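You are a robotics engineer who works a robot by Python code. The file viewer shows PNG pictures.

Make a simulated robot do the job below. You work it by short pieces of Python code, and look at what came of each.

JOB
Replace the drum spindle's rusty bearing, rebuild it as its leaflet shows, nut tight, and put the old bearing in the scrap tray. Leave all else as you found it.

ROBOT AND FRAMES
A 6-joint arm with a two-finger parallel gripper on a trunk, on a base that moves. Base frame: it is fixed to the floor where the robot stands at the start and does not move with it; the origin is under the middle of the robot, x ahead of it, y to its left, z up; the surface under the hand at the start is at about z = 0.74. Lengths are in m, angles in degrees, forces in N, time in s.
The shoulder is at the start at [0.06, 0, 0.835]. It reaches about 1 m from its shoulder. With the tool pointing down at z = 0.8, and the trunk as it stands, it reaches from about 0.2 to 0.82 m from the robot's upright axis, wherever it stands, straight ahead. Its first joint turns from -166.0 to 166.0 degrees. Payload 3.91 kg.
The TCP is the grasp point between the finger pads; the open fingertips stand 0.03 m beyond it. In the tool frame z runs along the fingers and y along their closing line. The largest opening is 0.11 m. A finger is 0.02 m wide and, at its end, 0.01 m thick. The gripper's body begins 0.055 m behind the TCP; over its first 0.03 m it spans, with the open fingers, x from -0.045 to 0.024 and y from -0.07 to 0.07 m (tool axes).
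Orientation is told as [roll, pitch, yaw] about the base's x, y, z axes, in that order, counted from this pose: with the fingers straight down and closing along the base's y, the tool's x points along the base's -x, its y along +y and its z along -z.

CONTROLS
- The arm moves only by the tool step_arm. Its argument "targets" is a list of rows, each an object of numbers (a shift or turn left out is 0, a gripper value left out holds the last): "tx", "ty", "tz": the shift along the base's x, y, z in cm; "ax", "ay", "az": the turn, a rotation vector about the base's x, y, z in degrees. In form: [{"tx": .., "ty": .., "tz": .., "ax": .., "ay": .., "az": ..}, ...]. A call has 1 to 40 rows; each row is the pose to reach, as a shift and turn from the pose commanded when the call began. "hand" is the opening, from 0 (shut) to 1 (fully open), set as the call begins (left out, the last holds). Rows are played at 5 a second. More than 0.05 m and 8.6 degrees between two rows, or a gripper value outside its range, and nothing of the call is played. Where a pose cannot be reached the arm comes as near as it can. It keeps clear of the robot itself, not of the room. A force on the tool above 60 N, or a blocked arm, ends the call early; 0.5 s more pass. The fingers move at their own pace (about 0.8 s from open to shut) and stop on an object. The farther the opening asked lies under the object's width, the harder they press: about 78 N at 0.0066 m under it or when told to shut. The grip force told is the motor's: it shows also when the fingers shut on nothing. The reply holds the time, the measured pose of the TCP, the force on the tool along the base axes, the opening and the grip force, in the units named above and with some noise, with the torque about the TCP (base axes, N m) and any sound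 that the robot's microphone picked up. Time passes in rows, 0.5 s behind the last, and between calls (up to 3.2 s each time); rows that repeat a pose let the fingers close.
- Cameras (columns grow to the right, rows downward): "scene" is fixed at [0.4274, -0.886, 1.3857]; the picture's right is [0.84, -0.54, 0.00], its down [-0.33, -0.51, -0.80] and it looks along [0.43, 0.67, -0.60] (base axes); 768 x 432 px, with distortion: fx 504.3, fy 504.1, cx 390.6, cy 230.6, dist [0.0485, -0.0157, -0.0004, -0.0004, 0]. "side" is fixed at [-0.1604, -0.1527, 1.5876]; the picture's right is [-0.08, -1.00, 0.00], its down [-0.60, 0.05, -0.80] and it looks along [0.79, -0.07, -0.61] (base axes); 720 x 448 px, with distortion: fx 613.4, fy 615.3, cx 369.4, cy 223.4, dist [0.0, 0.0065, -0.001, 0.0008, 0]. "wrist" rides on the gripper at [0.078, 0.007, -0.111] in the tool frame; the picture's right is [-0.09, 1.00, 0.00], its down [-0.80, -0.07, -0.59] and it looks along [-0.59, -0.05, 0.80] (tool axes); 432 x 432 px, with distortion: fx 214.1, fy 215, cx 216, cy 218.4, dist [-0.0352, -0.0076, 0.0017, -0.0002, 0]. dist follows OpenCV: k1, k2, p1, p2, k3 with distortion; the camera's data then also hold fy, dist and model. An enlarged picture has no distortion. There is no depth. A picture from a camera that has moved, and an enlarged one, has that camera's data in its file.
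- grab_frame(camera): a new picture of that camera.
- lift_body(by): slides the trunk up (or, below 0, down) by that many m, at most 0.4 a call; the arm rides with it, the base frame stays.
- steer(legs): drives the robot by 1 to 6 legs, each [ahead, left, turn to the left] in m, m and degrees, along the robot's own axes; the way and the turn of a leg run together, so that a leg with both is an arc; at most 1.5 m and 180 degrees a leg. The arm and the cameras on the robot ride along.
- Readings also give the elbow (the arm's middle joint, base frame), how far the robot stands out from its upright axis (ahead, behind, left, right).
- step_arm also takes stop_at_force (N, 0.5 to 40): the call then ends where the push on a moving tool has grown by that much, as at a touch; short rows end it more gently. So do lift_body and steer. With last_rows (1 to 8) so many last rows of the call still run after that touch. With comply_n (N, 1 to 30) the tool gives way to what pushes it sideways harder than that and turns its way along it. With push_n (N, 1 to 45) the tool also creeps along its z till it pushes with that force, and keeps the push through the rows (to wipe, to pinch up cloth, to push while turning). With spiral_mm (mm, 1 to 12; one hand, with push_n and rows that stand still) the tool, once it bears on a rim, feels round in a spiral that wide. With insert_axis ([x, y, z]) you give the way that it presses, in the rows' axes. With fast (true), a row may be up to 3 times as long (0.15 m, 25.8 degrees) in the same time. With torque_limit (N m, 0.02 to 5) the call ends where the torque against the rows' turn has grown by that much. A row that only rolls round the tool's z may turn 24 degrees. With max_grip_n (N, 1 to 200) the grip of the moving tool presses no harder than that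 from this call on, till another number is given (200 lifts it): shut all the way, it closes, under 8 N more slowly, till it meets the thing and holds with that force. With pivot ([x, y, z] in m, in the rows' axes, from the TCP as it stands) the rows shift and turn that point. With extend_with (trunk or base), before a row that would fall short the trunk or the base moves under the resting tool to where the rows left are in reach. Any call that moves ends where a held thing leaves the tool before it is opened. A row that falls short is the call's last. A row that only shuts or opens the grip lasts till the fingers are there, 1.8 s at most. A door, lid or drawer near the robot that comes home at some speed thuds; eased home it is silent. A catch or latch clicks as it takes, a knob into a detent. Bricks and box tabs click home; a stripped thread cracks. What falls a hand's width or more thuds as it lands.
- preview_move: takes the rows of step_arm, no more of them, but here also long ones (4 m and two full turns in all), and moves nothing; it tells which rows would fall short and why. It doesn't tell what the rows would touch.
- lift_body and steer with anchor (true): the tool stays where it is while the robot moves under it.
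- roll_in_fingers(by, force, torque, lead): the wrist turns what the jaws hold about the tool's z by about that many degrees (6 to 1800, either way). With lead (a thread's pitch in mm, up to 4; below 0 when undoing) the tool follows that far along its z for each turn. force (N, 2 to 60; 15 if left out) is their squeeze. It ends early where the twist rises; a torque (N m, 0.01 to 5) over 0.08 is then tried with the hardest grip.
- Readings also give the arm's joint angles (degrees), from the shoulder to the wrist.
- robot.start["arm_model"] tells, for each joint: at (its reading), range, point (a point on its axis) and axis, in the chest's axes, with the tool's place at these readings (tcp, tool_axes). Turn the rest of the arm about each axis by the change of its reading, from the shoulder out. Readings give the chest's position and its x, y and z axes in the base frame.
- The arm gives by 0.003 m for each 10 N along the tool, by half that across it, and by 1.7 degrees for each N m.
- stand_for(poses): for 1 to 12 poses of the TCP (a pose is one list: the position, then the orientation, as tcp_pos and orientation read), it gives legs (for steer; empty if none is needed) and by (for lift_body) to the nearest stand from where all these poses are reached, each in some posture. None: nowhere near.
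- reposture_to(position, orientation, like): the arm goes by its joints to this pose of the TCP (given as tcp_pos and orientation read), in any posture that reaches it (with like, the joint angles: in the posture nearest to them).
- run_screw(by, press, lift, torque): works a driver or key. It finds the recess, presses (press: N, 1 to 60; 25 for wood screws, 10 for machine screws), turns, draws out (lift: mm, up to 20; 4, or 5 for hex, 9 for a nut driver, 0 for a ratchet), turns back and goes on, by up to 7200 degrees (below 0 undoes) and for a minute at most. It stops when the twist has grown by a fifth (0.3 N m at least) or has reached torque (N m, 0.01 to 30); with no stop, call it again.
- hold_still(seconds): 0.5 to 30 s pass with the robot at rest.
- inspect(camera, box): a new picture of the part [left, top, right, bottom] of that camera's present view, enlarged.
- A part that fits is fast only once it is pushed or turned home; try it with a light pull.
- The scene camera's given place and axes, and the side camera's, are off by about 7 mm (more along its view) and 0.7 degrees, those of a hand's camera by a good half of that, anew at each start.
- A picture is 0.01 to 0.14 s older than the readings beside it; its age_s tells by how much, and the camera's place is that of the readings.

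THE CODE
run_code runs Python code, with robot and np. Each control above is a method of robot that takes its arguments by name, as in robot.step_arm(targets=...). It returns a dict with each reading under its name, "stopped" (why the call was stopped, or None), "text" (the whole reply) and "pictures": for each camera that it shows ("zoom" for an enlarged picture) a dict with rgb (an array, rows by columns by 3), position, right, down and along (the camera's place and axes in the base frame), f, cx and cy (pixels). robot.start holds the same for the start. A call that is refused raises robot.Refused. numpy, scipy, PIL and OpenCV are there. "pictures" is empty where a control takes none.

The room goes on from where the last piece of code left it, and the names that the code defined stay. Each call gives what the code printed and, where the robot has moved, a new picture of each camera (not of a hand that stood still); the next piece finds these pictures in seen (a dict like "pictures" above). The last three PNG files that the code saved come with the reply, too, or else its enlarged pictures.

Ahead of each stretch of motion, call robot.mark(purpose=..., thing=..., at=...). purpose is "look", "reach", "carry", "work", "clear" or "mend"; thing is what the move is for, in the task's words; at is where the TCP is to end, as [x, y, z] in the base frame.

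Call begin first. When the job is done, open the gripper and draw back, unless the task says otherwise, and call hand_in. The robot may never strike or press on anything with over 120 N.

Request:
begin()

```text
The code runs in /workdir/runs/start0.
time_s: 0.0
tcp_pos: [0.6468, -0.3329, 0.9]
orientation: [-0.1, -0.1, -3.0]
wrist_force: [-0.5, 0.4, -0.1]
wrist_torque: [0.0, 0.03, 0.03]
gripper_width: 0.1101
grip_force: 0.0
joint angles: [24.0, 51.8, 0.0, 35.8, -0.1, 92.4, -20.9]
elbow: [0.3403, -0.1255, 1.1388]
trunk travel left (down, up): [-0.25, 0.29]
robot x, y, heading: [-0.0008, -0.0004, 0.4]
stands out: [0.715, 0.28, 0.28, 0.403]
chest position: [0.0008, -0.0013, 0.8352]
chest axes: [[1.0, 0.0, -0.0016], [0.0, 1.0, 0.0011], [0.0016, -0.0011, 1.0]]
at 0 s; pictures: scene, wrist, side
```

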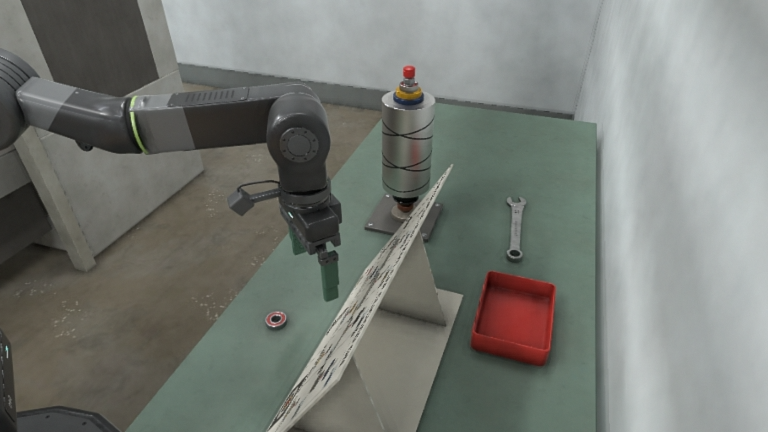

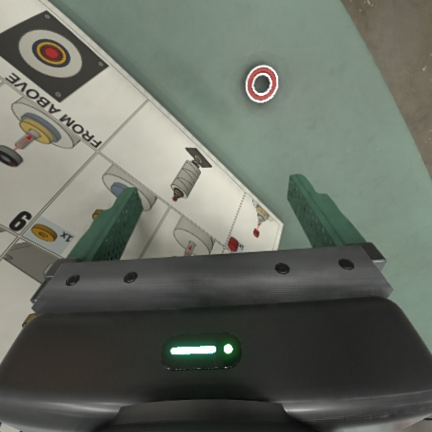

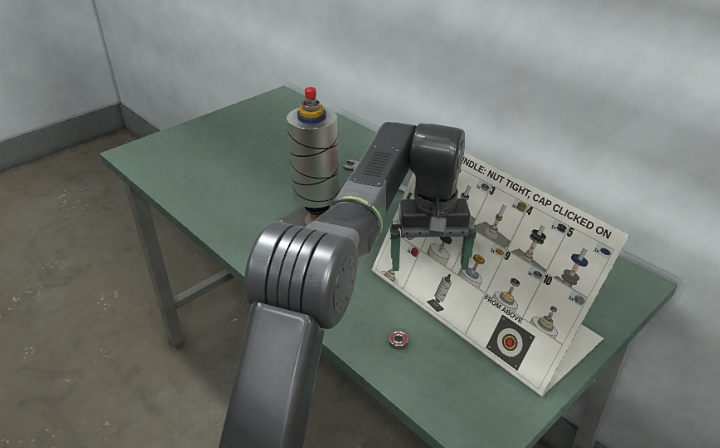

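```python
print(robot.start.keys())
print(robot.start['arm_model'])
for k,v in robot.start['pictures'].items():
    print(k,{a:b for a,b in v.items() if a!='rgb'})
r=robot.inspect(camera='side',box=[360,140,640,400])
print(r['text'])
r=robot.inspect(camera='side',box=[260,75,370,235])
r=robot.inspect(camera='scene',box=[350,55,470,245])
```

```text
dict_keys(['stopped', 'text', 'time_s', 'tcp_pos', 'orientation', 'wrist_force', 'wrist_torque', 'gripper_width', 'grip_force', 'joint angles', 'elbow', 'trunk travel left (down, up)', 'robot x, y, heading', 'stands out', 'chest position', 'chest axes', 'pictures', 'arm_model'])
{'at': [23.95, 51.76, 0.0, 35.78, -0.05, 92.35, -20.92], 'range': [[-164.0, 164.0], [-84.0, 118.0], [0.0, 0.0], [2.0, 152.0], [-164.0, 164.0], [-115.0, 115.0], [-172.0, 172.0]], 'point': [[0.0589, 0.0007, -0.1798], [0.0586, 0.0009, 0.0002], [0.1511, -0.0402, 0.0803], [0.3385, -0.1233, 0.3062], [0.4457, -0.171, 0.2614], [0.6428, -0.3298, 0.2725], [0.643, -0.33, 0.2025]], 'axis': [[0.0016, -0.0011, -1.0], [0.406, 0.9139, -0.0003], [0.0, 0.0, 0.0], [0.406, 0.9139, -0.0003], [0.913, -0.4056, 0.0449], [0.406, 0.9139, -0.0012], [0.003, -0.0027, -1.0]], 'slides': [False, False, False, False, False, False, False], 'tcp': [0.6434, -0.3303, 0.0675], 'tool_axes': [[-0.9986, 0.0529, -0.0031], [0.0529, 0.9986, -0.0025], [0.003, -0.0027, -1.0]]}
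scene {'position': array([ 0.4274, -0.886 ,  1.3857]), 'right': array([ 0.8407, -0.5415,  0.    ]), 'down': array([-0.3254, -0.5052, -0.7993]), 'along': array([ 0.4328,  0.672 , -0.6009]), 'f': 504.3, 'cx': 390.6, 'cy': 230.6, 'fy': 504.1, 'dist': array([ 0.0485, -0.0157, -0.0004, -0.0004,  0.    ]), 'model': 'radial', 'age_s': 0.1}
wrist {'position': array([ 0.5681, -0.3212,  1.012 ]), 'right': array([ 0.1413,  0.99  , -0.0014]), 'down': array([ 0.7967, -0.1129,  0.5938]), 'along': array([ 0.5878, -0.0849, -0.8046]), 'f': 214.1, 'cx': 216.0, 'cy': 218.4, 'fy': 215.0, 'dist': array([-0.0352, -0.0076,  0.0017, -0.0002,  0.    ]), 'model': 'radial', 'age_s': 0.015}
side {'position': array([-0.1604, -0.1527,  1.5876]), 'right': array([-0.0839, -0.9965,  0.    ]), 'down': array([-0.6045,  0.0509, -0.795 ]), 'along': array([ 0.7922, -0.0667, -0.6066]), 'f': 613.4, 'cx': 369.4, 'cy': 223.4, 'fy': 615.3, 'dist': array([ 0.    ,  0.0065, -0.001 ,  0.0008,  0.    ]), 'model': 'radial', 'age_s': 0.061}
1.74 times; it has an f, cx and cy of its own
at 0 s; pictures: 002_zoom.png, 003_zoom.png, 004_zoom.png
```

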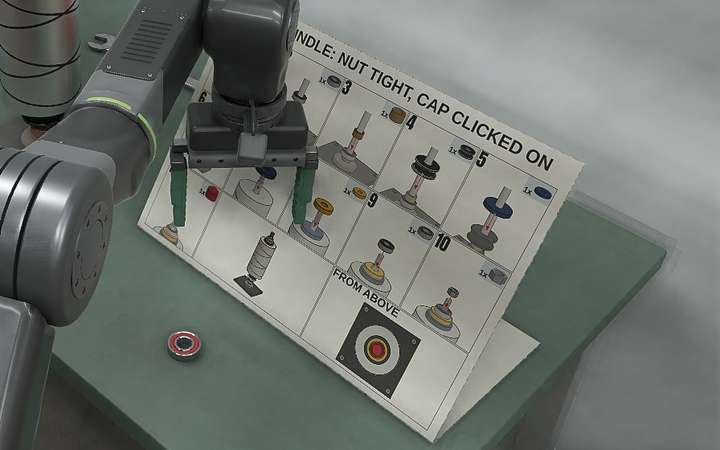

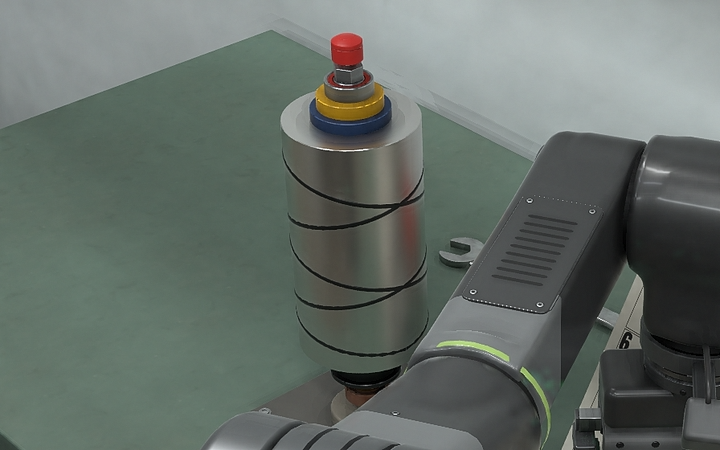

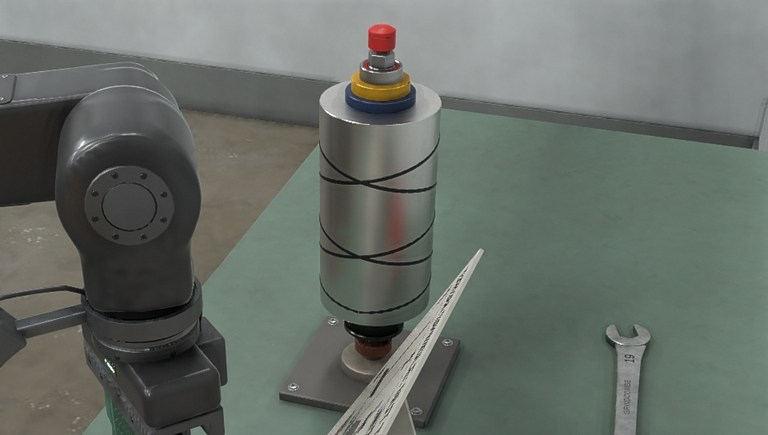

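```python
r=robot.inspect(camera='scene',box=[375,60,445,120])
r=robot.inspect(camera='scene',box=[360,175,450,245])
r=robot.inspect(camera='side',box=[285,80,340,135])
```

```text
at 0 s; pictures: 005_zoom.png, 006_zoom.png, 007_zoom.png
```

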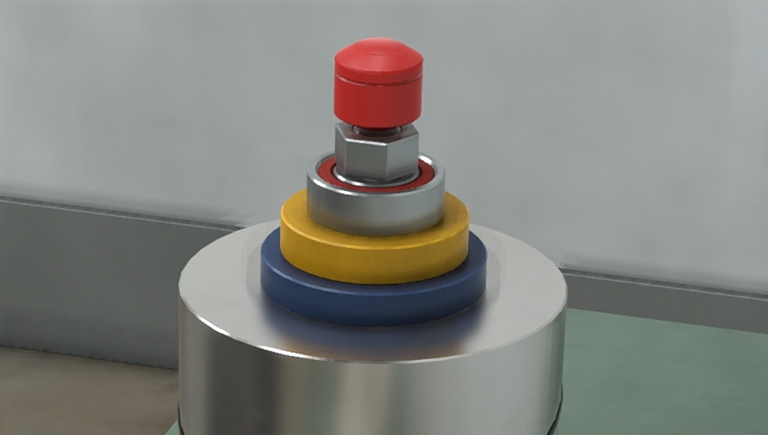

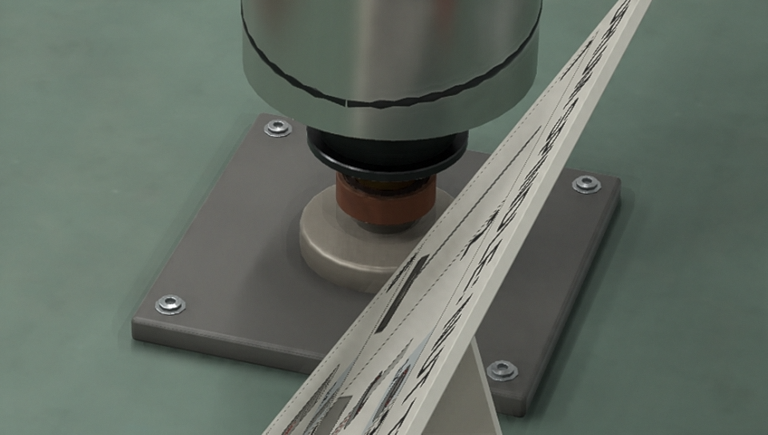

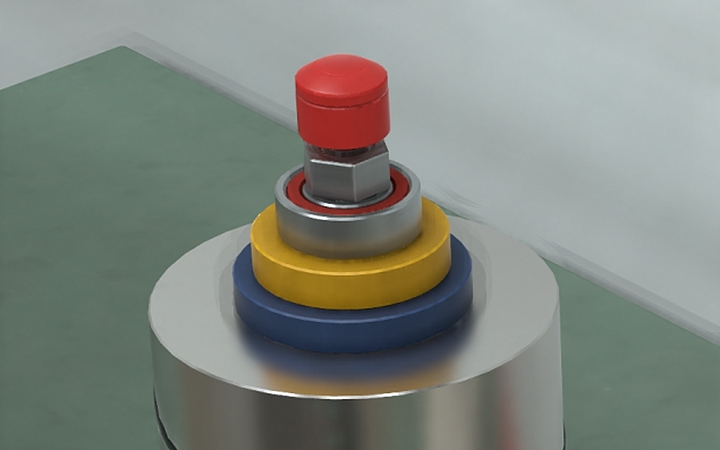

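```python
r=robot.inspect(camera='side',box=[465,175,625,275])
r=robot.inspect(camera='side',box=[440,240,600,340])
r=robot.inspect(camera='wrist',box=[0,0,300,300])
```

```text
at 0 s; pictures: 008_zoom.png, 009_zoom.png, 010_zoom.png
```

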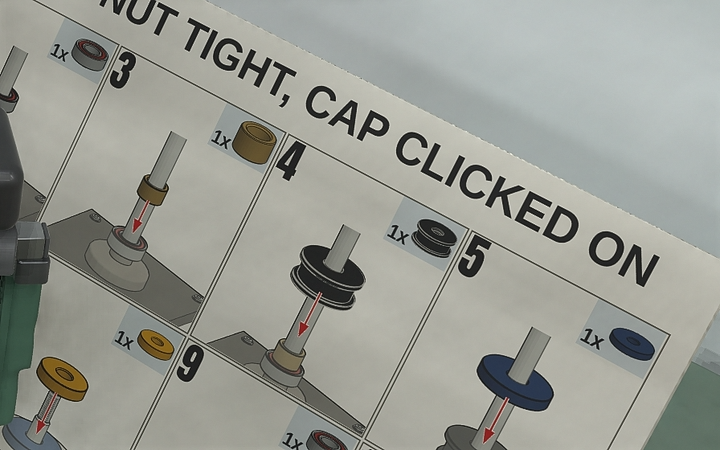

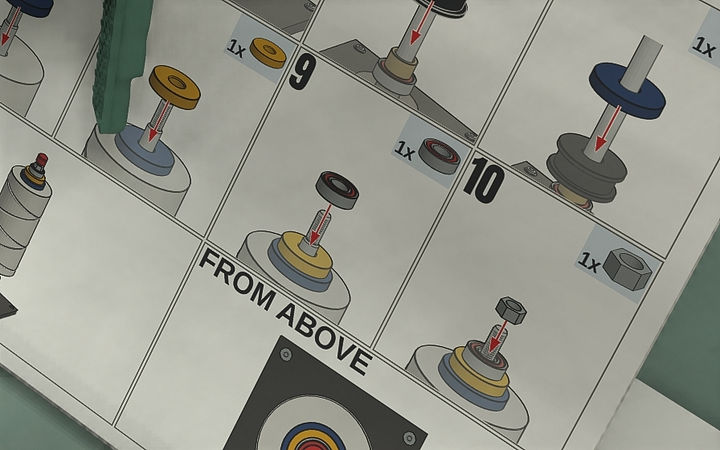

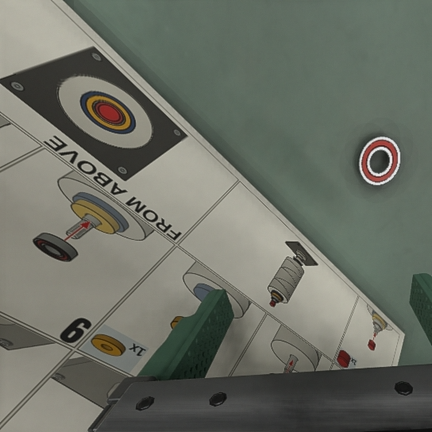

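```python
import cv2
from PIL import Image
def K(c): return np.array([[c['f'],0,c['cx']],[0,c.get('fy',c['f']),c['cy']],[0,0,1.]])
def Rm(c): return np.array([c['right'],c['down'],c['along']])
def dist(c): return np.array(c['dist'],float) if c.get('dist') is not None else np.zeros(5)
def ray(c,u,v):
    p=cv2.undistortPoints(np.array([[[u,v]]],float),K(c),dist(c))[0,0]
    d=Rm(c).T@np.array([p[0],p[1],1.]); return d/np.linalg.norm(d)
def onz(c,u,v,z):
    d=ray(c,u,v); o=np.array(c['position']); return o+d*(z-o[2])/d[2]
def proj(c,P):
    P=np.atleast_2d(np.array(P,float)); q=(P-np.array(c['position']))@Rm(c).T
    return cv2.projectPoints(q,np.zeros(3),np.zeros(3),K(c),dist(c))[0][:,0]
def tri(obs):
    A=np.zeros((3,3));b=np.zeros(3)
    for c,u,v in obs:
        d=ray(c,u,v);M=np.eye(3)-np.outer(d,d);A+=M;b+=M@np.array(c['position'])
    P=np.linalg.solve(A,b)
    return P,[float(np.linalg.norm(np.cross(P-c['position'],ray(c,u,v)))) for c,u,v in obs]
np.set_printoptions(precision=4,suppress=True,linewidth=160)
S0=robot.start['pictures']
def zoom(cam,box):
    return robot.inspect(camera=cam,box=box)['pictures']['zoom']
zs=zoom('scene',[375,60,445,120]); zd=zoom('side',[285,80,340,135])
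print({a:b for a,b in zs.items() if a!='rgb'})
print({a:b for a,b in zd.items() if a!='rgb'})
print('captop',tri([(zs,379,52),(zd,342,72)]))
print('newbearing',tri([(S0['scene'],276,318.5),(S0['side'],398.5,337.5),(S0['wrist'],262,84)]))
print(onz(S0['scene'],276,318.5,.75),onz(S0['side'],398.5,337.5,.75),onz(S0['wrist'],262,84,.75))
for n,(u,v) in dict(sp_open=(516,202),sp_ring=(514,255),tray1=(488,272),tray2=(556,284),tray3=(549,355),tray4=(472,338),t1=(597,123),t2=(435,102),t3=(127,431),t4=(597,431),pl1=(365,229),pl2=(440,205),pl3=(428,241),pl4=(386,194),lf1=(463,294),lf2=(415,431)).items():
    print(n,onz(S0['scene'],u,v,.74))
for n,(u,v) in dict(t1=(101,154),t2=(284,85),t3=(678,281),t4=(432,447),l1=(372,270),l2=(543,396),l3=(603,339)).items():
    print(n,onz(S0['side'],u,v,.74))
```

```text
{'position': array([ 0.4274, -0.886 ,  1.3857]), 'right': array([ 0.8407, -0.5415,  0.    ]), 'down': array([-0.3254, -0.5052, -0.7993]), 'along': array([ 0.4328,  0.672 , -0.6009]), 'f': 3697.0, 'cx': 242.2, 'cy': 1243.7, 'age_s': 0.1}
{'position': array([-0.1604, -0.1527,  1.5876]), 'right': array([-0.0839, -0.9965,  0.    ]), 'down': array([-0.6045,  0.0509, -0.795 ]), 'along': array([ 0.7922, -0.0667, -0.6066]), 'f': 5035.8, 'cx': 827.3, 'cy': 1172.9, 'age_s': 0.061}
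captop (array([ 0.9548, -0.131 ,  1.0687]), [0.0011274270235539514, 0.001127427023553908])
newbearing (array([ 0.5919, -0.2723,  0.7447]), [0.0032894219343034487, 0.00390031385958386, 0.0029280597783284358])
[ 0.5872 -0.2786  0.75  ] [ 0.5905 -0.2688  0.75  ] [ 0.5924 -0.276   0.75  ]
sp_open [ 1.1939 -0.228   0.74  ]
sp_ring [ 1.0557 -0.3656  0.74  ]
tray1 [ 0.9779 -0.3762  0.74  ]
tray2 [ 1.0615 -0.4695  0.74  ]
tray3 [ 0.926  -0.5788  0.74  ]
tray4 [ 0.8455 -0.4859  0.74  ]
t1 [ 1.687  -0.0501  0.74  ]
t2 [1.3841 0.3363 0.74  ]
t3 [ 0.3383 -0.3539  0.74  ]
t4 [ 0.8826 -0.706   0.74  ]
pl1 [ 0.8495 -0.1295  0.74  ]
pl2 [ 1.04   -0.1432  0.74  ]
pl3 [ 0.9382 -0.2361  0.74  ]
pl4 [ 0.9611 -0.0373  0.74  ]
lf1 [ 0.8992 -0.3972  0.74  ]
lf2 [ 0.6703 -0.5715  0.74  ]
t1 [1.31   0.4437 0.74  ]
t2 [ 1.7012 -0.0326  0.74  ]
t3 [ 0.7024 -0.8527  0.74  ]
t4 [ 0.3731 -0.2945  0.74  ]
l1 [ 0.7879 -0.2379  0.74  ]
l2 [ 0.4513 -0.4942  0.74  ]
l3 [ 0.5646 -0.6419  0.74  ]
at 0 s; pictures: 011_zoom.png, 012_zoom.png
```

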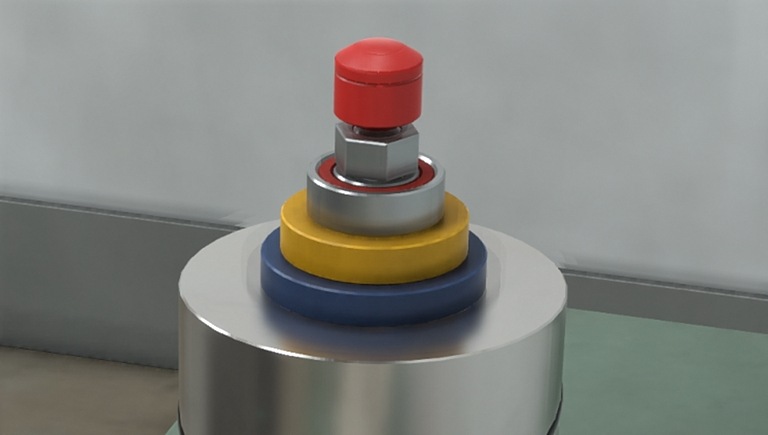

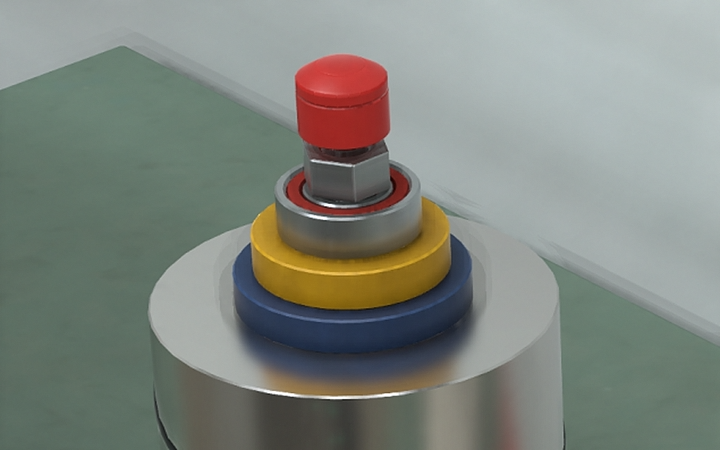

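```python
z1=zoom('scene',[470,185,560,275]); z2=zoom('scene',[210,150,380,310]); z3=zoom('scene',[0,260,300,432])
```

```text
at 0 s; pictures: 013_zoom.png, 014_zoom.png, 015_zoom.png
```

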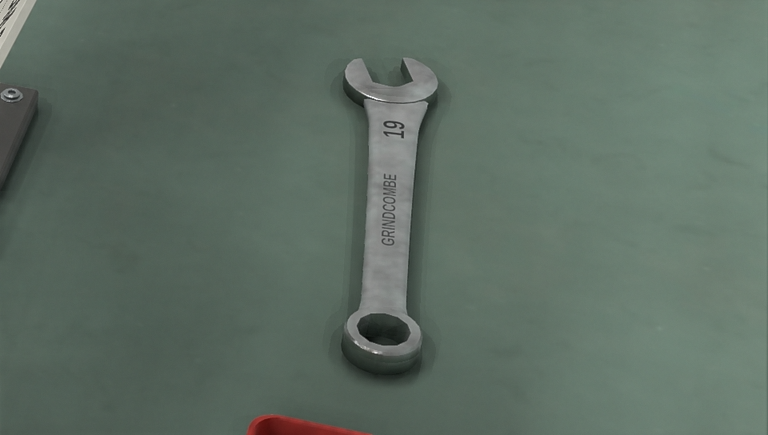

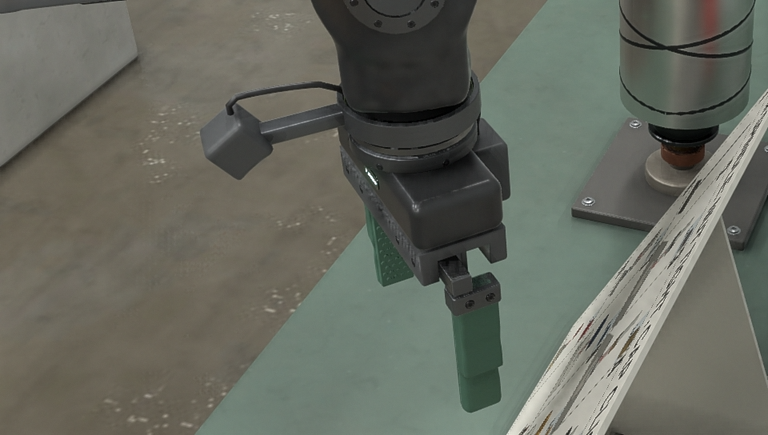

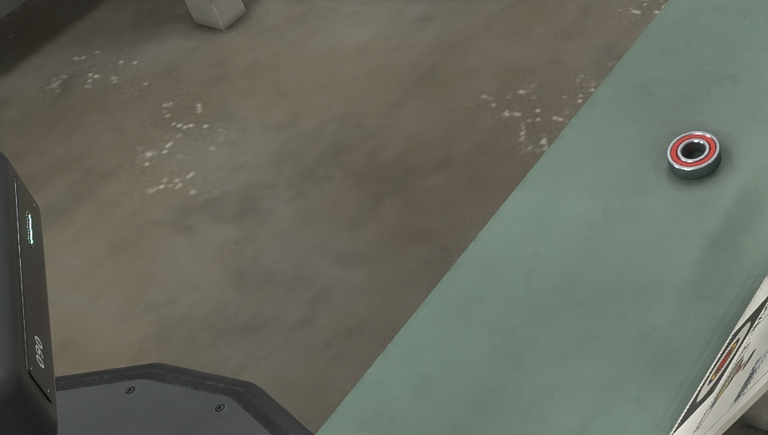

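```python
from scipy.optimize import brentq, least_squares
AX=np.array([0.9548,-0.131])
def circ(ax,r,z,n=360):
    t=np.linspace(0,2*np.pi,n); return np.c_[ax[0]+r*np.cos(t),ax[1]+r*np.sin(t),np.full(n,z)]
def fitrz(c,ax,w,yfront,z0=1.0):
    def f(p):
        q=proj(c,circ(ax,p[0],p[1])); return [np.ptp(q[:,0])-w,q[:,1].max()-yfront]
    return least_squares(f,[0.02,z0]).x
for n,w,y in [('cap top edge',88,84),('cap bottom',88,128),('nut top',80,144),('nut bot',80,181),('brg top',138,194),('brg bot',137,235),('yel top',188,250),('yel bot',187,283),('blue top',226,292),('blue bot',225,326),('drum top',388,362)]:
    print(n,fitrz(zs,AX,w,y))
for n,w,y in [('cap top edge',92,107),('cap bottom',92,150),('brg top',146,220),('brg bot',145,260),('yel top',200,275),('yel bot',198,309),('blue top',239,322),('blue bot',238,353),('drum top',410,398)]:
    print('side',n,fitrz(zd,AX,w,y))
zb=zoom('scene',[360,175,450,245])
for n,w,y in [('drum bot',298,140),('pulley lowflange bot',160,181),('spacer bot',66,194),('rusty top',100,199),('rusty bot',100,225),('boss top',168,275),('boss bot',168,294)]:
    print(n,fitrz(zb,AX,w,y,0.8))
for p in [(170,304),(278,128),(586,183),(502,370)]: print(onz(zb,*p,0.75))
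zb2=zoom('scene',[385,190,425,222])
```

```text
cap top edge [0.0111 1.0633]
cap bottom [0.0111 1.0522]
nut top [0.0102 1.0477]
nut bot [0.0102 1.0382]
brg top [0.0176 1.0376]
brg bot [0.0176 1.0269]
yel top [0.0242 1.0256]
yel bot [0.0242 1.0169]
blue top [0.0292 1.0166]
blue bot [0.0293 1.0076]
drum top [0.0505 1.0071]
side cap top edge [0.0109 1.0661]
side cap bottom [0.011  1.0551]
side brg top [0.0175 1.0401]
side brg bot [0.0175 1.0295]
side yel top [0.0242 1.029 ]
side yel bot [0.024  1.0199]
side blue top [0.029 1.019]
side blue bot [0.029  1.0107]
side drum top [0.05 1.01]
drum bot [0.0511 0.8172]
pulley lowflange bot [0.028  0.7853]
spacer bot [0.0116 0.7689]
rusty top [0.0176 0.7708]
rusty bot [0.0177 0.7599]
boss top [0.03   0.7472]
boss bot [0.0301 0.7391]
[ 0.8622 -0.132   0.75  ]
[ 0.953  -0.0587  0.75  ]
[ 1.0272 -0.1499  0.75  ]
[ 0.9362 -0.224   0.75  ]
at 0 s; pictures: 016_zoom.png, 017_zoom.png
```

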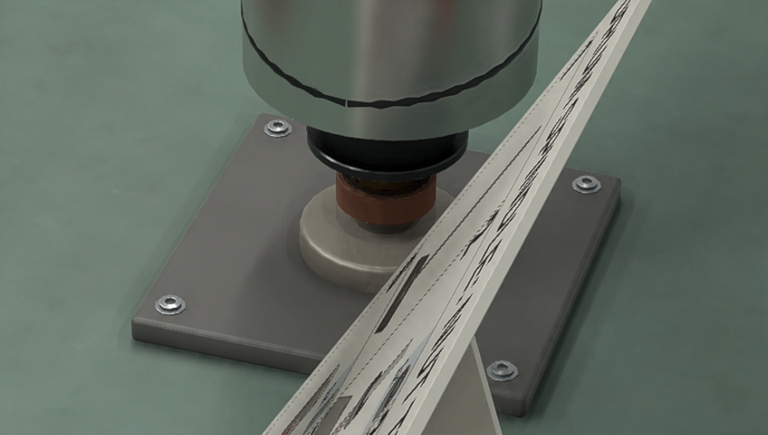

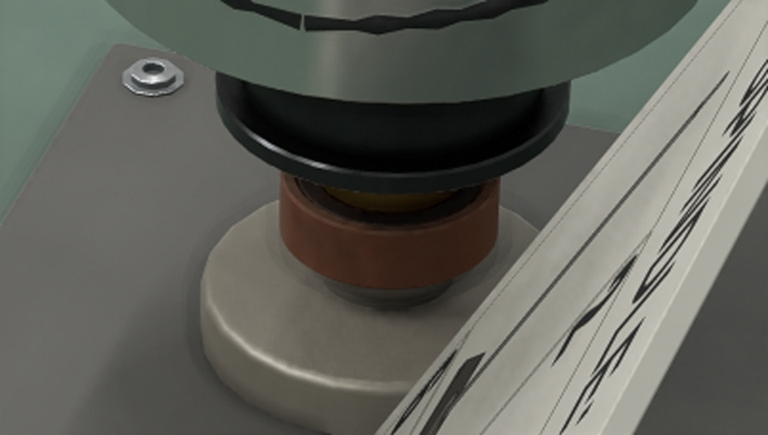

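```python
from scipy.spatial.transform import Rotation as Rot
def ony(c,u,v,y):
    d=ray(c,u,v); o=np.array(c['position']); return o+d*(y-o[1])/d[1]
print('trunk led',ony(S0['scene'],8,352,0.0),ony(S0['scene'],11,345,0.08),ony(S0['scene'],16,425,0.08))
for zz in (0.15,0.2,0.25,0.3): print('base',zz,onz(S0['scene'],57,406,zz),onz(S0['scene'],97,414,zz))
print('cab',onz(S0['scene'],85,272,0),onz(S0['scene'],203,177,0.0),onz(S0['scene'],203,177,0.1))
print('leg',onz(S0['side'],177,347,0))
print('leaf top', tri([(S0['scene'],452,165),(S0['side'],430,140)]))
a39=np.radians(39); U=np.array([np.cos(a39),np.sin(a39),0]); N=np.array([np.sin(a39),-np.cos(a39),0]); Z=np.array([0,0,1.])
def T(u,n,z): return np.r_[AX,0]+u*U+n*N+z*Z
def toT(p): d=np.array(p)-np.r_[AX,0]; return np.array([d@U,d@N,p[2]])
for zz in (0.9,0.95,1.0): print(zz,toT(onz(S0['scene'],452,165,zz)),toT(onz(S0['side'],628,234,zz)))
AM=robot.start['arm_model']; JI=[0,1,3,4,5,6]
q0=np.array(AM['at'])[JI]; PT=np.array(AM['point'])[JI]; AXS=np.array(AM['axis'])[JI]; AXS/=np.linalg.norm(AXS,axis=1)[:,None]; RG=np.array(AM['range'])[JI]
TC0=np.array(AM['tcp']); TR0=np.array(AM['tool_axes']).T
def fk(q,full=False):
    R=np.eye(3);t=np.zeros(3);pts=[];axs=[]
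    for i in range(6):
        pts.append(R@PT[i]+t);axs.append(R@AXS[i])
        Ri=Rot.from_rotvec(AXS[i]*np.radians(q[i]-q0[i])).as_matrix()
        t=R@(PT[i]-Ri@PT[i])+t;R=R@Ri
    if full: return R@TC0+t,R@TR0,np.array(pts),np.array(axs)
    return R@TC0+t,R@TR0
def ik(p,R,q,it=60):
    q=np.array(q,float)
    for _ in range(it):
        pp,RR,pts,axs=fk(q,True)
        e=np.r_[p-pp,0.3*Rot.from_matrix(R@RR.T).as_rotvec()]
        if np.linalg.norm(e)<1e-5: break
        J=np.r_[np.cross(axs,pp-pts).T,0.3*axs.T]
        dq=np.degrees(J.T@np.linalg.solve(J@J.T+1e-5*np.eye(6),e)); dq*=min(1,15/np.abs(dq).max()); q+=dq
    return q,np.linalg.norm(e),np.linalg.svd(J)[1][-1] if _>0 else np.nan
R00=np.diag([-1,1,-1.])
def Ro(o): return Rot.from_euler('xyz',o,degrees=True).as_matrix()@R00
def oR(R): return Rot.from_matrix(R@R00.T).as_euler('xyz',degrees=True)
def Rt(yaw,tilt=0):
    # yaw: hand's yaw; tilt>0: fingers swing toward the camera side, so the camera stays on top
    return Rot.from_euler('z',yaw,degrees=True).as_matrix()@Rot.from_euler('y',tilt,degrees=True).as_matrix()@R00
print(Rt(39,55),oR(Rt(39,55)))
def sim(path,stand,lift,q):
    pos,hd=stand; Rb=Rot.from_euler('z',hd,degrees=True).as_matrix(); o=np.r_[pos[:2],0.835+lift]
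    prev=None
    for name,p,R in path:
        if prev is None: steps=[(p,R)]
        else:
            rv=Rot.from_matrix(R@prev[1].T).as_rotvec()
            steps=[(prev[0]+(p-prev[0])*s,Rot.from_rotvec(rv*s).as_matrix()@prev[1]) for s in np.linspace(0,1,13)[1:]]
        ms=9;bad=False;cl=9
        for pp,RR in steps:
            q,e,s=ik(Rb.T@(pp-o),Rb.T@RR,q); ms=np.nanmin([ms,s]); bad|=bool(e>1e-3 or (q<RG[:,0]).any() or (q>RG[:,1]).any())
            _,_,pts,axs=fk(q,True); W=pts@Rb.T+o; aw=axs@Rb.T
            wf=W[3]+aw[3]*((W[4]-W[3])@aw[3])
            L=np.r_[np.linspace(W[3]-0.12*aw[3],wf,15),np.linspace(W[1],W[2],10),W[4:5]]
            sh=np.c_[np.tile(AX,(12,1)),np.linspace(.75,1.07,12)]
            cl=min(cl,np.linalg.norm(L[:,None]-sh[None],axis=2).min())
        print(f'{name:10s}',np.round(q),'smin %.3f'%ms,'clear %.3f'%cl,'BAD' if bad else '')
        prev=(p,R)
stand=(T(0.0,-0.47,0),-51)
for yawT in (39,70,90):
  print('yaw',yawT)
  sim([('cap',T(0,0,1.1),Rt(0)),('park',T(.2,-.1,.77),Rt(0)),('up',T(.2,-.1,1.1),Rt(0)),('drumup',T(0,0,1.3),Rt(0)),('dpark',T(.25,.15,.94),Rt(0)),('pre',T(.1,0,1.0),Rt(yawT,55)),
     ('low',T(0.02,0,.79),Rt(yawT,55)),('high',T(0.02,0,1.11),Rt(yawT,55)),('park',T(.2,-.1,.765),Rt(yawT,55)),('mid',T(-.1,-.15,.85),Rt(yawT,55)),('new',T(-.355,-.118,.765),Rt(yawT,55))],stand,0.27,q0)
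sim([('cap',T(0,0,1.15),Rt(-45)),('sp0',T(.028,.236,1.15),Rt(-45)),('sp',T(.028,.236,.775),Rt(45)),('sp0',T(.028,.236,1.15),Rt(45)),('tr0',T(-.219,.268,1.15),Rt(0)),('tr',T(-.219,.268,.78),Rt(0))],stand,0.27,q0)
print(stand)
```

```text
trunk led [0.1799 0.     0.653 ] [0.1678 0.08   0.6009] [0.0977 0.08   0.3891]
base 0.15 [0.1129 0.3172 0.15  ] [0.1993 0.2304 0.15  ]
base 0.2 [0.1257 0.2685 0.2   ] [0.2085 0.1852 0.2   ]
base 0.25 [0.1384 0.2199 0.25  ] [0.2177 0.14   0.25  ]
base 0.3 [0.1511 0.1712 0.3   ] [0.227  0.0948 0.3   ]
cab [0.2298 1.1001 0.    ] [0.8477 1.5961 0.    ] [0.8174 1.4169 0.1   ]
leg [1.2831 0.3785 0.    ]
leaf top (array([ 0.8796, -0.3584,  0.9921]), [0.0033258262334618744, 0.0033258262334619946])
0.9 [-0.0335  0.0997  0.9   ] [-0.5761  0.2537  0.9   ]
0.95 [-0.1212  0.1157  0.95  ] [-0.5982  0.1854  0.95  ]
1.0 [-0.2088  0.1316  1.    ] [-0.6203  0.1172  1.    ]
[[-0.4458 -0.6293 -0.6366]
 [-0.361   0.7771 -0.5155]
 [ 0.8192  0.     -0.5736]] [ 0. 55. 39.]
yaw 39
cap        [ -9.  22.  97.   0.  61. -42.] smin 0.145 clear 0.235 
park       [-43.  64. 108.   1.   8.  -9.] smin 0.027 clear 0.132 
up         [-43.  17. 103.   0.  59.  -8.] smin 0.037 clear 0.224 
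drumup     [ -9.  13.  74.   0.  93. -42.] smin 0.141 clear 0.325 
dpark      [-30.  57.  65.   0.  58. -21.] smin 0.134 clear 0.274 
pre        [-39.  50.  97. -41.  79. -26.] smin 0.134 clear 0.272 
low        [-29.  75.  98. -57.  58.  -7.] smin 0.116 clear 0.188 
high       [-30.  34. 101. -45.  83. -37.] smin 0.119 clear 0.188 
park       [-56.  79.  88. -30.  66.  -8.] smin 0.143 clear 0.240 
mid        [-14.  68. 132. -91.  52.  25.] smin 0.080 clear 0.165 
new        [  40.   79.  111. -135.   62.    9.] smin 0.084 clear 0.141 
yaw 70
cap        [ -9.  22.  97.   0.  61. -42.] smin 0.145 clear 0.235 
park       [-43.  64. 108.   1.   8.  -9.] smin 0.027 clear 0.132 
up         [-43.  17. 103.   0.  59.  -8.] smin 0.037 clear 0.224 
drumup     [ -9.  13.  74.   0.  93. -42.] smin 0.141 clear 0.325 
dpark      [-30.  57.  65.   0.  58. -21.] smin 0.134 clear 0.274 
pre        [-40.  44. 114. -67.  61. -25.] smin 0.116 clear 0.263 
low        [ -25.   75.  113. -102.   56.   10.] smin 0.097 clear 0.179 
high       [-30.  26. 118. -68.  62. -42.] smin 0.095 clear 0.183 
park       [-61.  78. 103. -60.  54.   1.] smin 0.104 clear 0.240 
mid        [   1.   79.  142. -135.   81.   34.] smin 0.075 clear 0.159 
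new        [  58.   81.  112. -179.   68.    0.] smin 0.074 clear 0.159 BAD
yaw 90
cap        [ -9.  22.  97.   0.  61. -42.] smin 0.145 clear 0.235 
park       [-43.  64. 108.   1.   8.  -9.] smin 0.027 clear 0.132 
up         [-43.  17. 103.   0.  59.  -8.] smin 0.037 clear 0.224 
drumup     [ -9.  13.  74.   0.  93. -42.] smin 0.141 clear 0.325 
dpark      [-30.  57.  65.   0.  58. -21.] smin 0.134 clear 0.274 
pre        [-35.  41. 125. -95.  52. -18.] smin 0.089 clear 0.245 
low        [ -16.   77.  120. -133.   65.   15.] smin 0.088 clear 0.144 
high       [-24.  21. 128. -91.  47. -40.] smin 0.076 clear 0.153 
park       [-59.  79. 113. -90.  54.  14.] smin 0.079 clear 0.236 
mid        [  27.   92.  143. -170.  109.   10.] smin 0.048 clear 0.096 BAD
new        [  68.   80.  107. -207.   61.   -4.] smin 0.054 clear 0.245 BAD
cap        [-9. 18. 92.  0. 69.  3.] smin 0.153 clear 0.285 
sp0        [-8. 49. 45.  0. 86.  2.] smin 0.117 clear 0.286 
sp         [ -8.  77.  55.   0.  49. -88.] smin 0.120 clear 0.107 
sp0        [ -8.  49.  45.   0.  86. -88.] smin 0.117 clear 0.121 
tr0        [ 13.  60.  23.   0.  97. -64.] smin 0.081 clear 0.263 
tr         [ 13.  83.  36.   0.  61. -64.] smin 0.088 clear 0.118 
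(array([0.659 , 0.2343, 0.    ]), -51)
at 0 s; pictures: none, as the robot has not moved
```

```python
def show(r,keys=('stopped','time_s','tcp_pos','orientation','wrist_force','wrist_torque','gripper_width','grip_force','joint angles')):
    print(' | '.join(f'{k}:{r.get(k)}' for k in keys))
goal=T(0.0,-0.48,0)
robot.mark(purpose='reach',thing='drum spindle',at=[0.80,-0.47,1.14])
r=robot.lift_body(by=0.24); print(r['text'])
x,y,h=r['robot x, y, heading']; th=np.radians(-51-h)
D=Rot.from_euler('z',-h,degrees=True).as_matrix()[:2,:2]@(goal[:2]-[x,y])
V=np.array([[np.sin(th),-(1-np.cos(th))],[1-np.cos(th),np.sin(th)]])/th
al=np.linalg.solve(V,D); print(goal,al)
r=robot.steer(legs=[[float(al[0]),float(al[1]),float(np.degrees(th))]]); print(r['text'])
```

```text
time_s: 3.5
tcp_pos: [0.6462, -0.3331, 1.1375]
orientation: [-0.1, 0.0, -3.0]
wrist_force: [0.1, -0.7, -0.4]
wrist_torque: [0.03, -0.02, -0.03]
gripper_width: 0.1101
grip_force: 0.0
joint angles: [24.0, 51.8, 0.0, 35.8, 0.0, 92.5, -21.0]
elbow: [0.3399, -0.1248, 1.3807]
trunk travel left (down, up): [-0.49, 0.05]
robot x, y, heading: [-0.0008, -0.0004, 0.4]
stands out: [0.715, 0.28, 0.28, 0.403]
chest position: [0.0021, -0.0012, 1.0745]
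chest axes: [[1.0, 0.0, -0.0017], [0.0, 1.0, 0.0011], [0.0017, -0.0011, 1.0]]
[0.6527 0.242  0.    ] [0.504  0.5156]
time_s: 7.7
tcp_pos: [0.8004, -0.4627, 1.1405]
orientation: [0.1, 0.1, -54.6]
wrist_force: [0.2, 0.7, 0.7]
wrist_torque: [0.0, 0.01, 0.05]
gripper_width: 0.1101
grip_force: 0.1
joint angles: [24.0, 51.8, 0.0, 35.6, 0.0, 92.6, -20.9]
elbow: [0.7723, -0.0911, 1.3816]
trunk travel left (down, up): [-0.49, 0.05]
robot x, y, heading: [0.662, 0.2463, -51.5]
stands out: [0.716, 0.28, 0.28, 0.403]
chest position: [0.6599, 0.2495, 1.0749]
chest axes: [[0.6207, -0.784, -0.0017], [0.784, 0.6207, 0.0011], [0.0002, -0.002, 1.0]]
cut short: leg 1
at 8 s; pictures: scene, wrist, side
```

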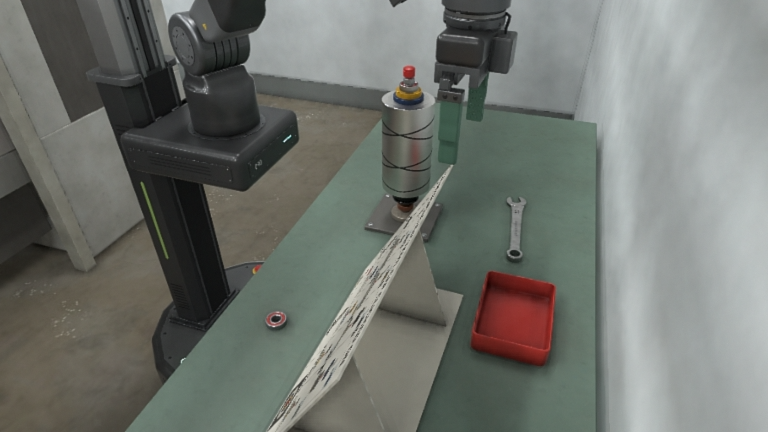

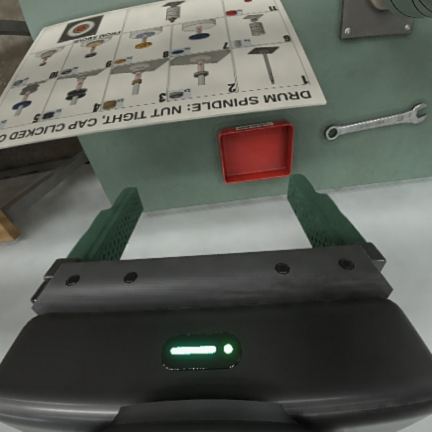

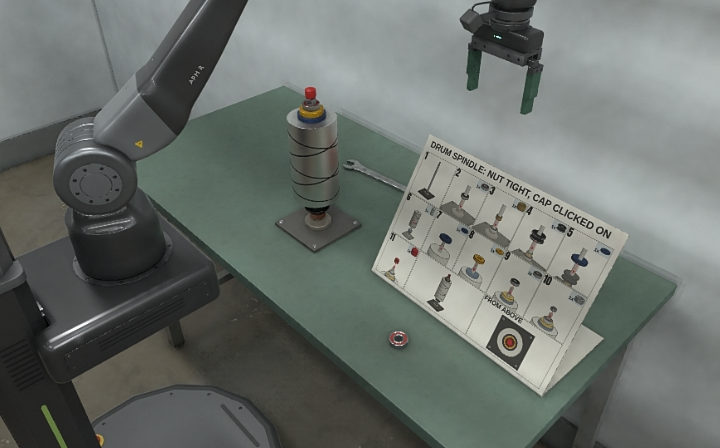

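```python
print(r['stopped'], r.keys())
R1=r; S1=dict(seen)
z=zoom('side',[365,130,525,235]); z=zoom('side',[365,205,505,320]); zb_side=zoom('side',[275,190,365,255])
```

```text
None dict_keys(['stopped', 'text', 'time_s', 'tcp_pos', 'orientation', 'wrist_force', 'wrist_torque', 'gripper_width', 'grip_force', 'joint angles', 'elbow', 'trunk travel left (down, up)', 'robot x, y, heading', 'stands out', 'chest position', 'chest axes', 'cut short', 'pictures'])
at 8 s; pictures: 021_zoom.png, 022_zoom.png, 023_zoom.png
```

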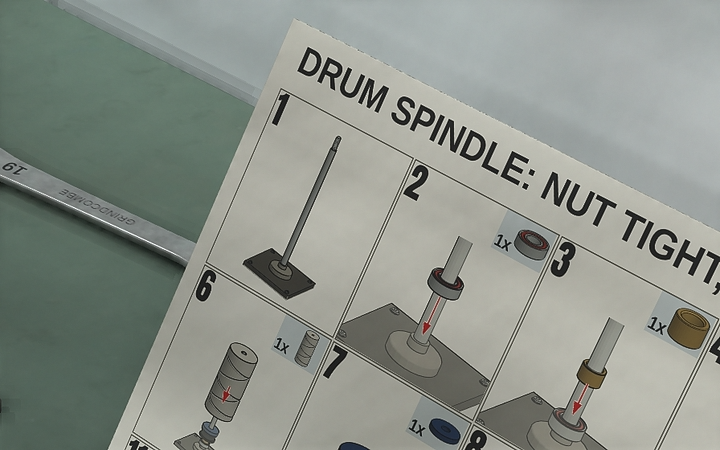

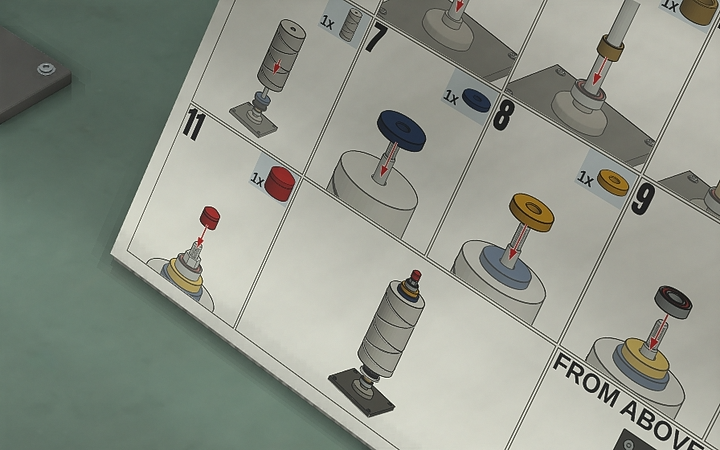

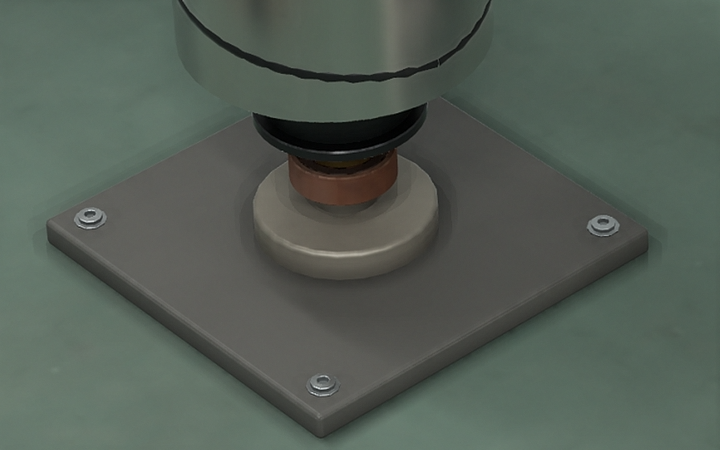

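```python
CMD=[np.array(R1['tcp_pos']),Ro(R1['orientation'])]
LOG=[]
def rv(Ra,Rb): return Rot.from_matrix(Rb@Ra.T).as_rotvec()
def plan(wps,v=0.04,w=7.5,blend=0.04,start=None,vend=None):
    """wps: [(p,R[,speed])]; smooth rows of poses, eased at both ends"""
    P=[(start or CMD)[0]]+[np.array(x[0],float) for x in wps]; Rs=[(start or CMD)[1]]+[x[1] for x in wps]
    vs=[x[2] if len(x)>2 else v for x in wps]
    dur=[max(np.linalg.norm(P[i+1]-P[i])/vs[i],np.degrees(np.linalg.norm(rv(Rs[i],Rs[i+1])))/w,1e-3) for i in range(len(wps))]
    tt=np.r_[0,np.cumsum(dur)]; W=1.6
    n=int(np.ceil(tt[-1]+W)); ts=np.arange(1,n+1)*(tt[-1]+W)/n
    RV=np.array([rv(Rs[0],R) for R in Rs]); P=np.array(P); out=[]
    for t in ts:
        s=np.clip(np.linspace(t-W,t,21),0,tt[-1])
        p=np.array([np.interp(s,tt,P[:,k]).mean() for k in range(3)]); q=np.array([np.interp(s,tt,RV[:,k]).mean() for k in range(3)])
        out.append((p,Rot.from_rotvec(q).as_matrix()@Rs[0]))
    return out
def rows(poses):
    o=[]
    for p,R in poses:
        d=(p-CMD[0])*100; a=np.degrees(rv(CMD[1],R))
        o.append(dict(tx=float(d[0]),ty=float(d[1]),tz=float(d[2]),ax=float(a[0]),ay=float(a[1]),az=float(a[2])))
    return o
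STD={'stopped','text','time_s','tcp_pos','orientation','wrist_force','wrist_torque','gripper_width','grip_force','joint angles','elbow','trunk travel left (down, up)','robot x, y, heading','stands out','chest position','chest axes','pictures'}
def rep(r):
    print(f"t={r['time_s']} p={r['tcp_pos']} o={r['orientation']} F={r['wrist_force']} M={r['wrist_torque']} w={r['gripper_width']} g={r['grip_force']} err(mm)={np.round((np.array(r['tcp_pos'])-CMD[0])*1000,1)}",'STOP:'+str(r['stopped']) if r['stopped'] else '',{k:r[k] for k in r if k not in STD} or '')
def play(poses,width=None,**kw):
    global last
    if width is not None: kw['hand']=float(np.clip(width/0.11,0,1))
    while poses:
        part,poses=poses[:40],poses[40:]
        r=robot.step_arm(targets=rows(part),**kw); last=r
        if r['stopped'] or 'push_n' in kw or 'comply_n' in kw:
            CMD[0]=np.array(r['tcp_pos']); CMD[1]=Ro(r['orientation']); poses=[]
        else: CMD[0],CMD[1]=part[-1][0].copy(),part[-1][1].copy()
        LOG.append(r); rep(r)
    return r
def go(wps,width=None,v=0.04,w=7.5,**kw): return play(plan(wps,v,w),width,**kw)
def pv(wps,**k):
    ps=plan(wps,**k); r=robot.preview_move(targets=rows(ps[:40])); print(len(ps),r['text'])
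def A(z,dx=0,dy=0): return np.array([AX[0]+dx,AX[1]+dy,z])
YAW=10.6; RD=Rt(YAW)
w=[(A(1.135),RD)]
pv(w)
robot.mark(purpose='reach',thing='red cap',at=A(1.135).tolist())
r=go(w,width=0.05)
print(r['text'])
```

```text
11 every row is in reach
t=10.2 p=[0.9558, -0.1309, 1.1349] o=[-0.1, 0.0, 10.6] F=[0.4, 0.4, 0.0] M=[0.03, 0.02, -0.01] w=0.0496 g=0.0 err(mm)=[ 1.   0.1 -0.1]  {"joints allow a turn about the tool's z of": [220.0, -110.0]}
time_s: 10.2
tcp_pos: [0.9558, -0.1309, 1.1349]
orientation: [-0.1, 0.0, 10.6]
wrist_force: [0.4, 0.4, 0.0]
wrist_torque: [0.03, 0.02, -0.01]
gripper_width: 0.0496
grip_force: 0.0
joint angles: [-8.2, 18.5, 0.0, 89.4, -0.1, 71.8, -54.0]
elbow: [0.7631, 0.1411, 1.4983]
joints allow a turn about the tool's z of: [220.0, -110.0]
trunk travel left (down, up): [-0.49, 0.05]
robot x, y, heading: [0.662, 0.2463, -51.5]
stands out: [0.544, 0.28, 0.28, 0.28]
chest position: [0.6598, 0.2502, 1.0746]
chest axes: [[0.6207, -0.7841, -0.0007], [0.7841, 0.6207, -0.0001], [0.0005, -0.0005, 1.0]]
at 10 s; pictures: scene, wrist, side
```

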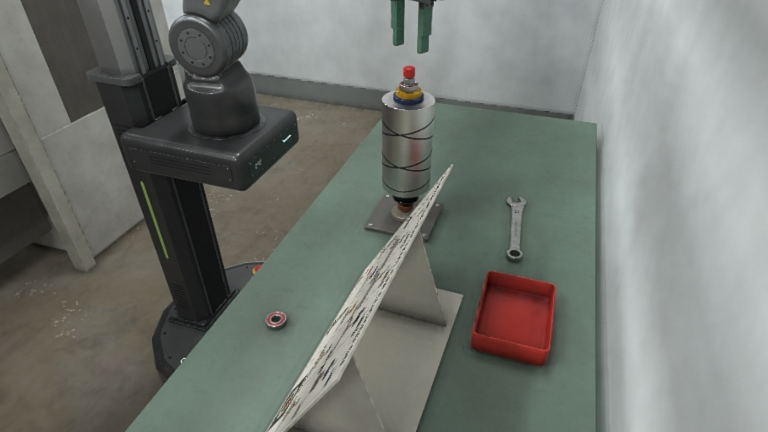

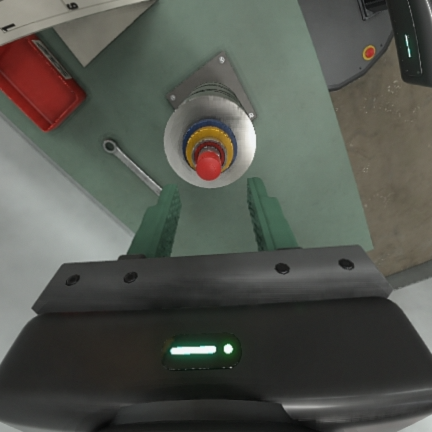

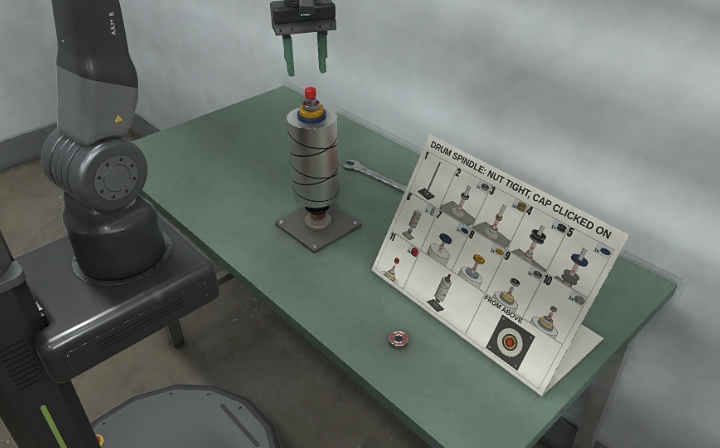

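```python
def fbox(p,R,w,z0=0.005,z1=0.03,th=0.01):
    segs=[]
    for s in (1,-1):
        c=[np.array([x,s*(w/2+y),z]) for z in (z0,z1) for x,y in ((-.01,0),(.01,0),(.01,th),(-.01,th))]
        c=[p+R@k for k in c]
        for i in range(4): segs+= [(c[4+i],c[4+(i+1)%4]),(c[i],c[4+i])]
    return segs
def ov(c,name,segs=(),circs=(),pts=(),sc=2,crop=None):
    im=cv2.resize(np.ascontiguousarray(c['rgb']),None,fx=sc,fy=sc,interpolation=cv2.INTER_CUBIC)
    f=lambda q:np.round(((q+.5)*sc-.5)*16).astype(np.int32)
    for a,b in segs: q=f(proj(c,[a,b])); cv2.line(im,tuple(map(int,q[0])),tuple(map(int,q[1])),(255,255,0),1,cv2.LINE_AA,4)
    for C in circs: cv2.polylines(im,[f(proj(c,C))],False,(0,255,255),1,cv2.LINE_AA,4)
    for p in pts: q=f(proj(c,p))[0]; cv2.circle(im,tuple(map(int,q)),40,(255,0,255),1,cv2.LINE_AA,4)
    if crop: im=im[crop[1]*sc:crop[3]*sc,crop[0]*sc:crop[2]*sc]
    Image.fromarray(im).save(name); return im
g=robot.grab_frame(camera='scene'); print(g.keys())
P1=np.array(last['tcp_pos']);Q1=Ro(last['orientation']);W1=last['gripper_width']
c1=zoom('scene',[370,20,450,90]); c2=zoom('side',[270,40,350,110]); c3=zoom('wrist',[150,90,280,220])
for c,n in ((c1,'a'),(c2,'b'),(c3,'c')): ov(c,n+'.png',fbox(P1,Q1,W1),[circ(AX,.011,1.0645),circ(AX,.0175,1.039),circ(AX,.05,1.0085)])
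```

```text
dict_keys(['stopped', 'text', 'taken', 'pictures'])
at 10 s; pictures: a.png, b.png, c.png
```

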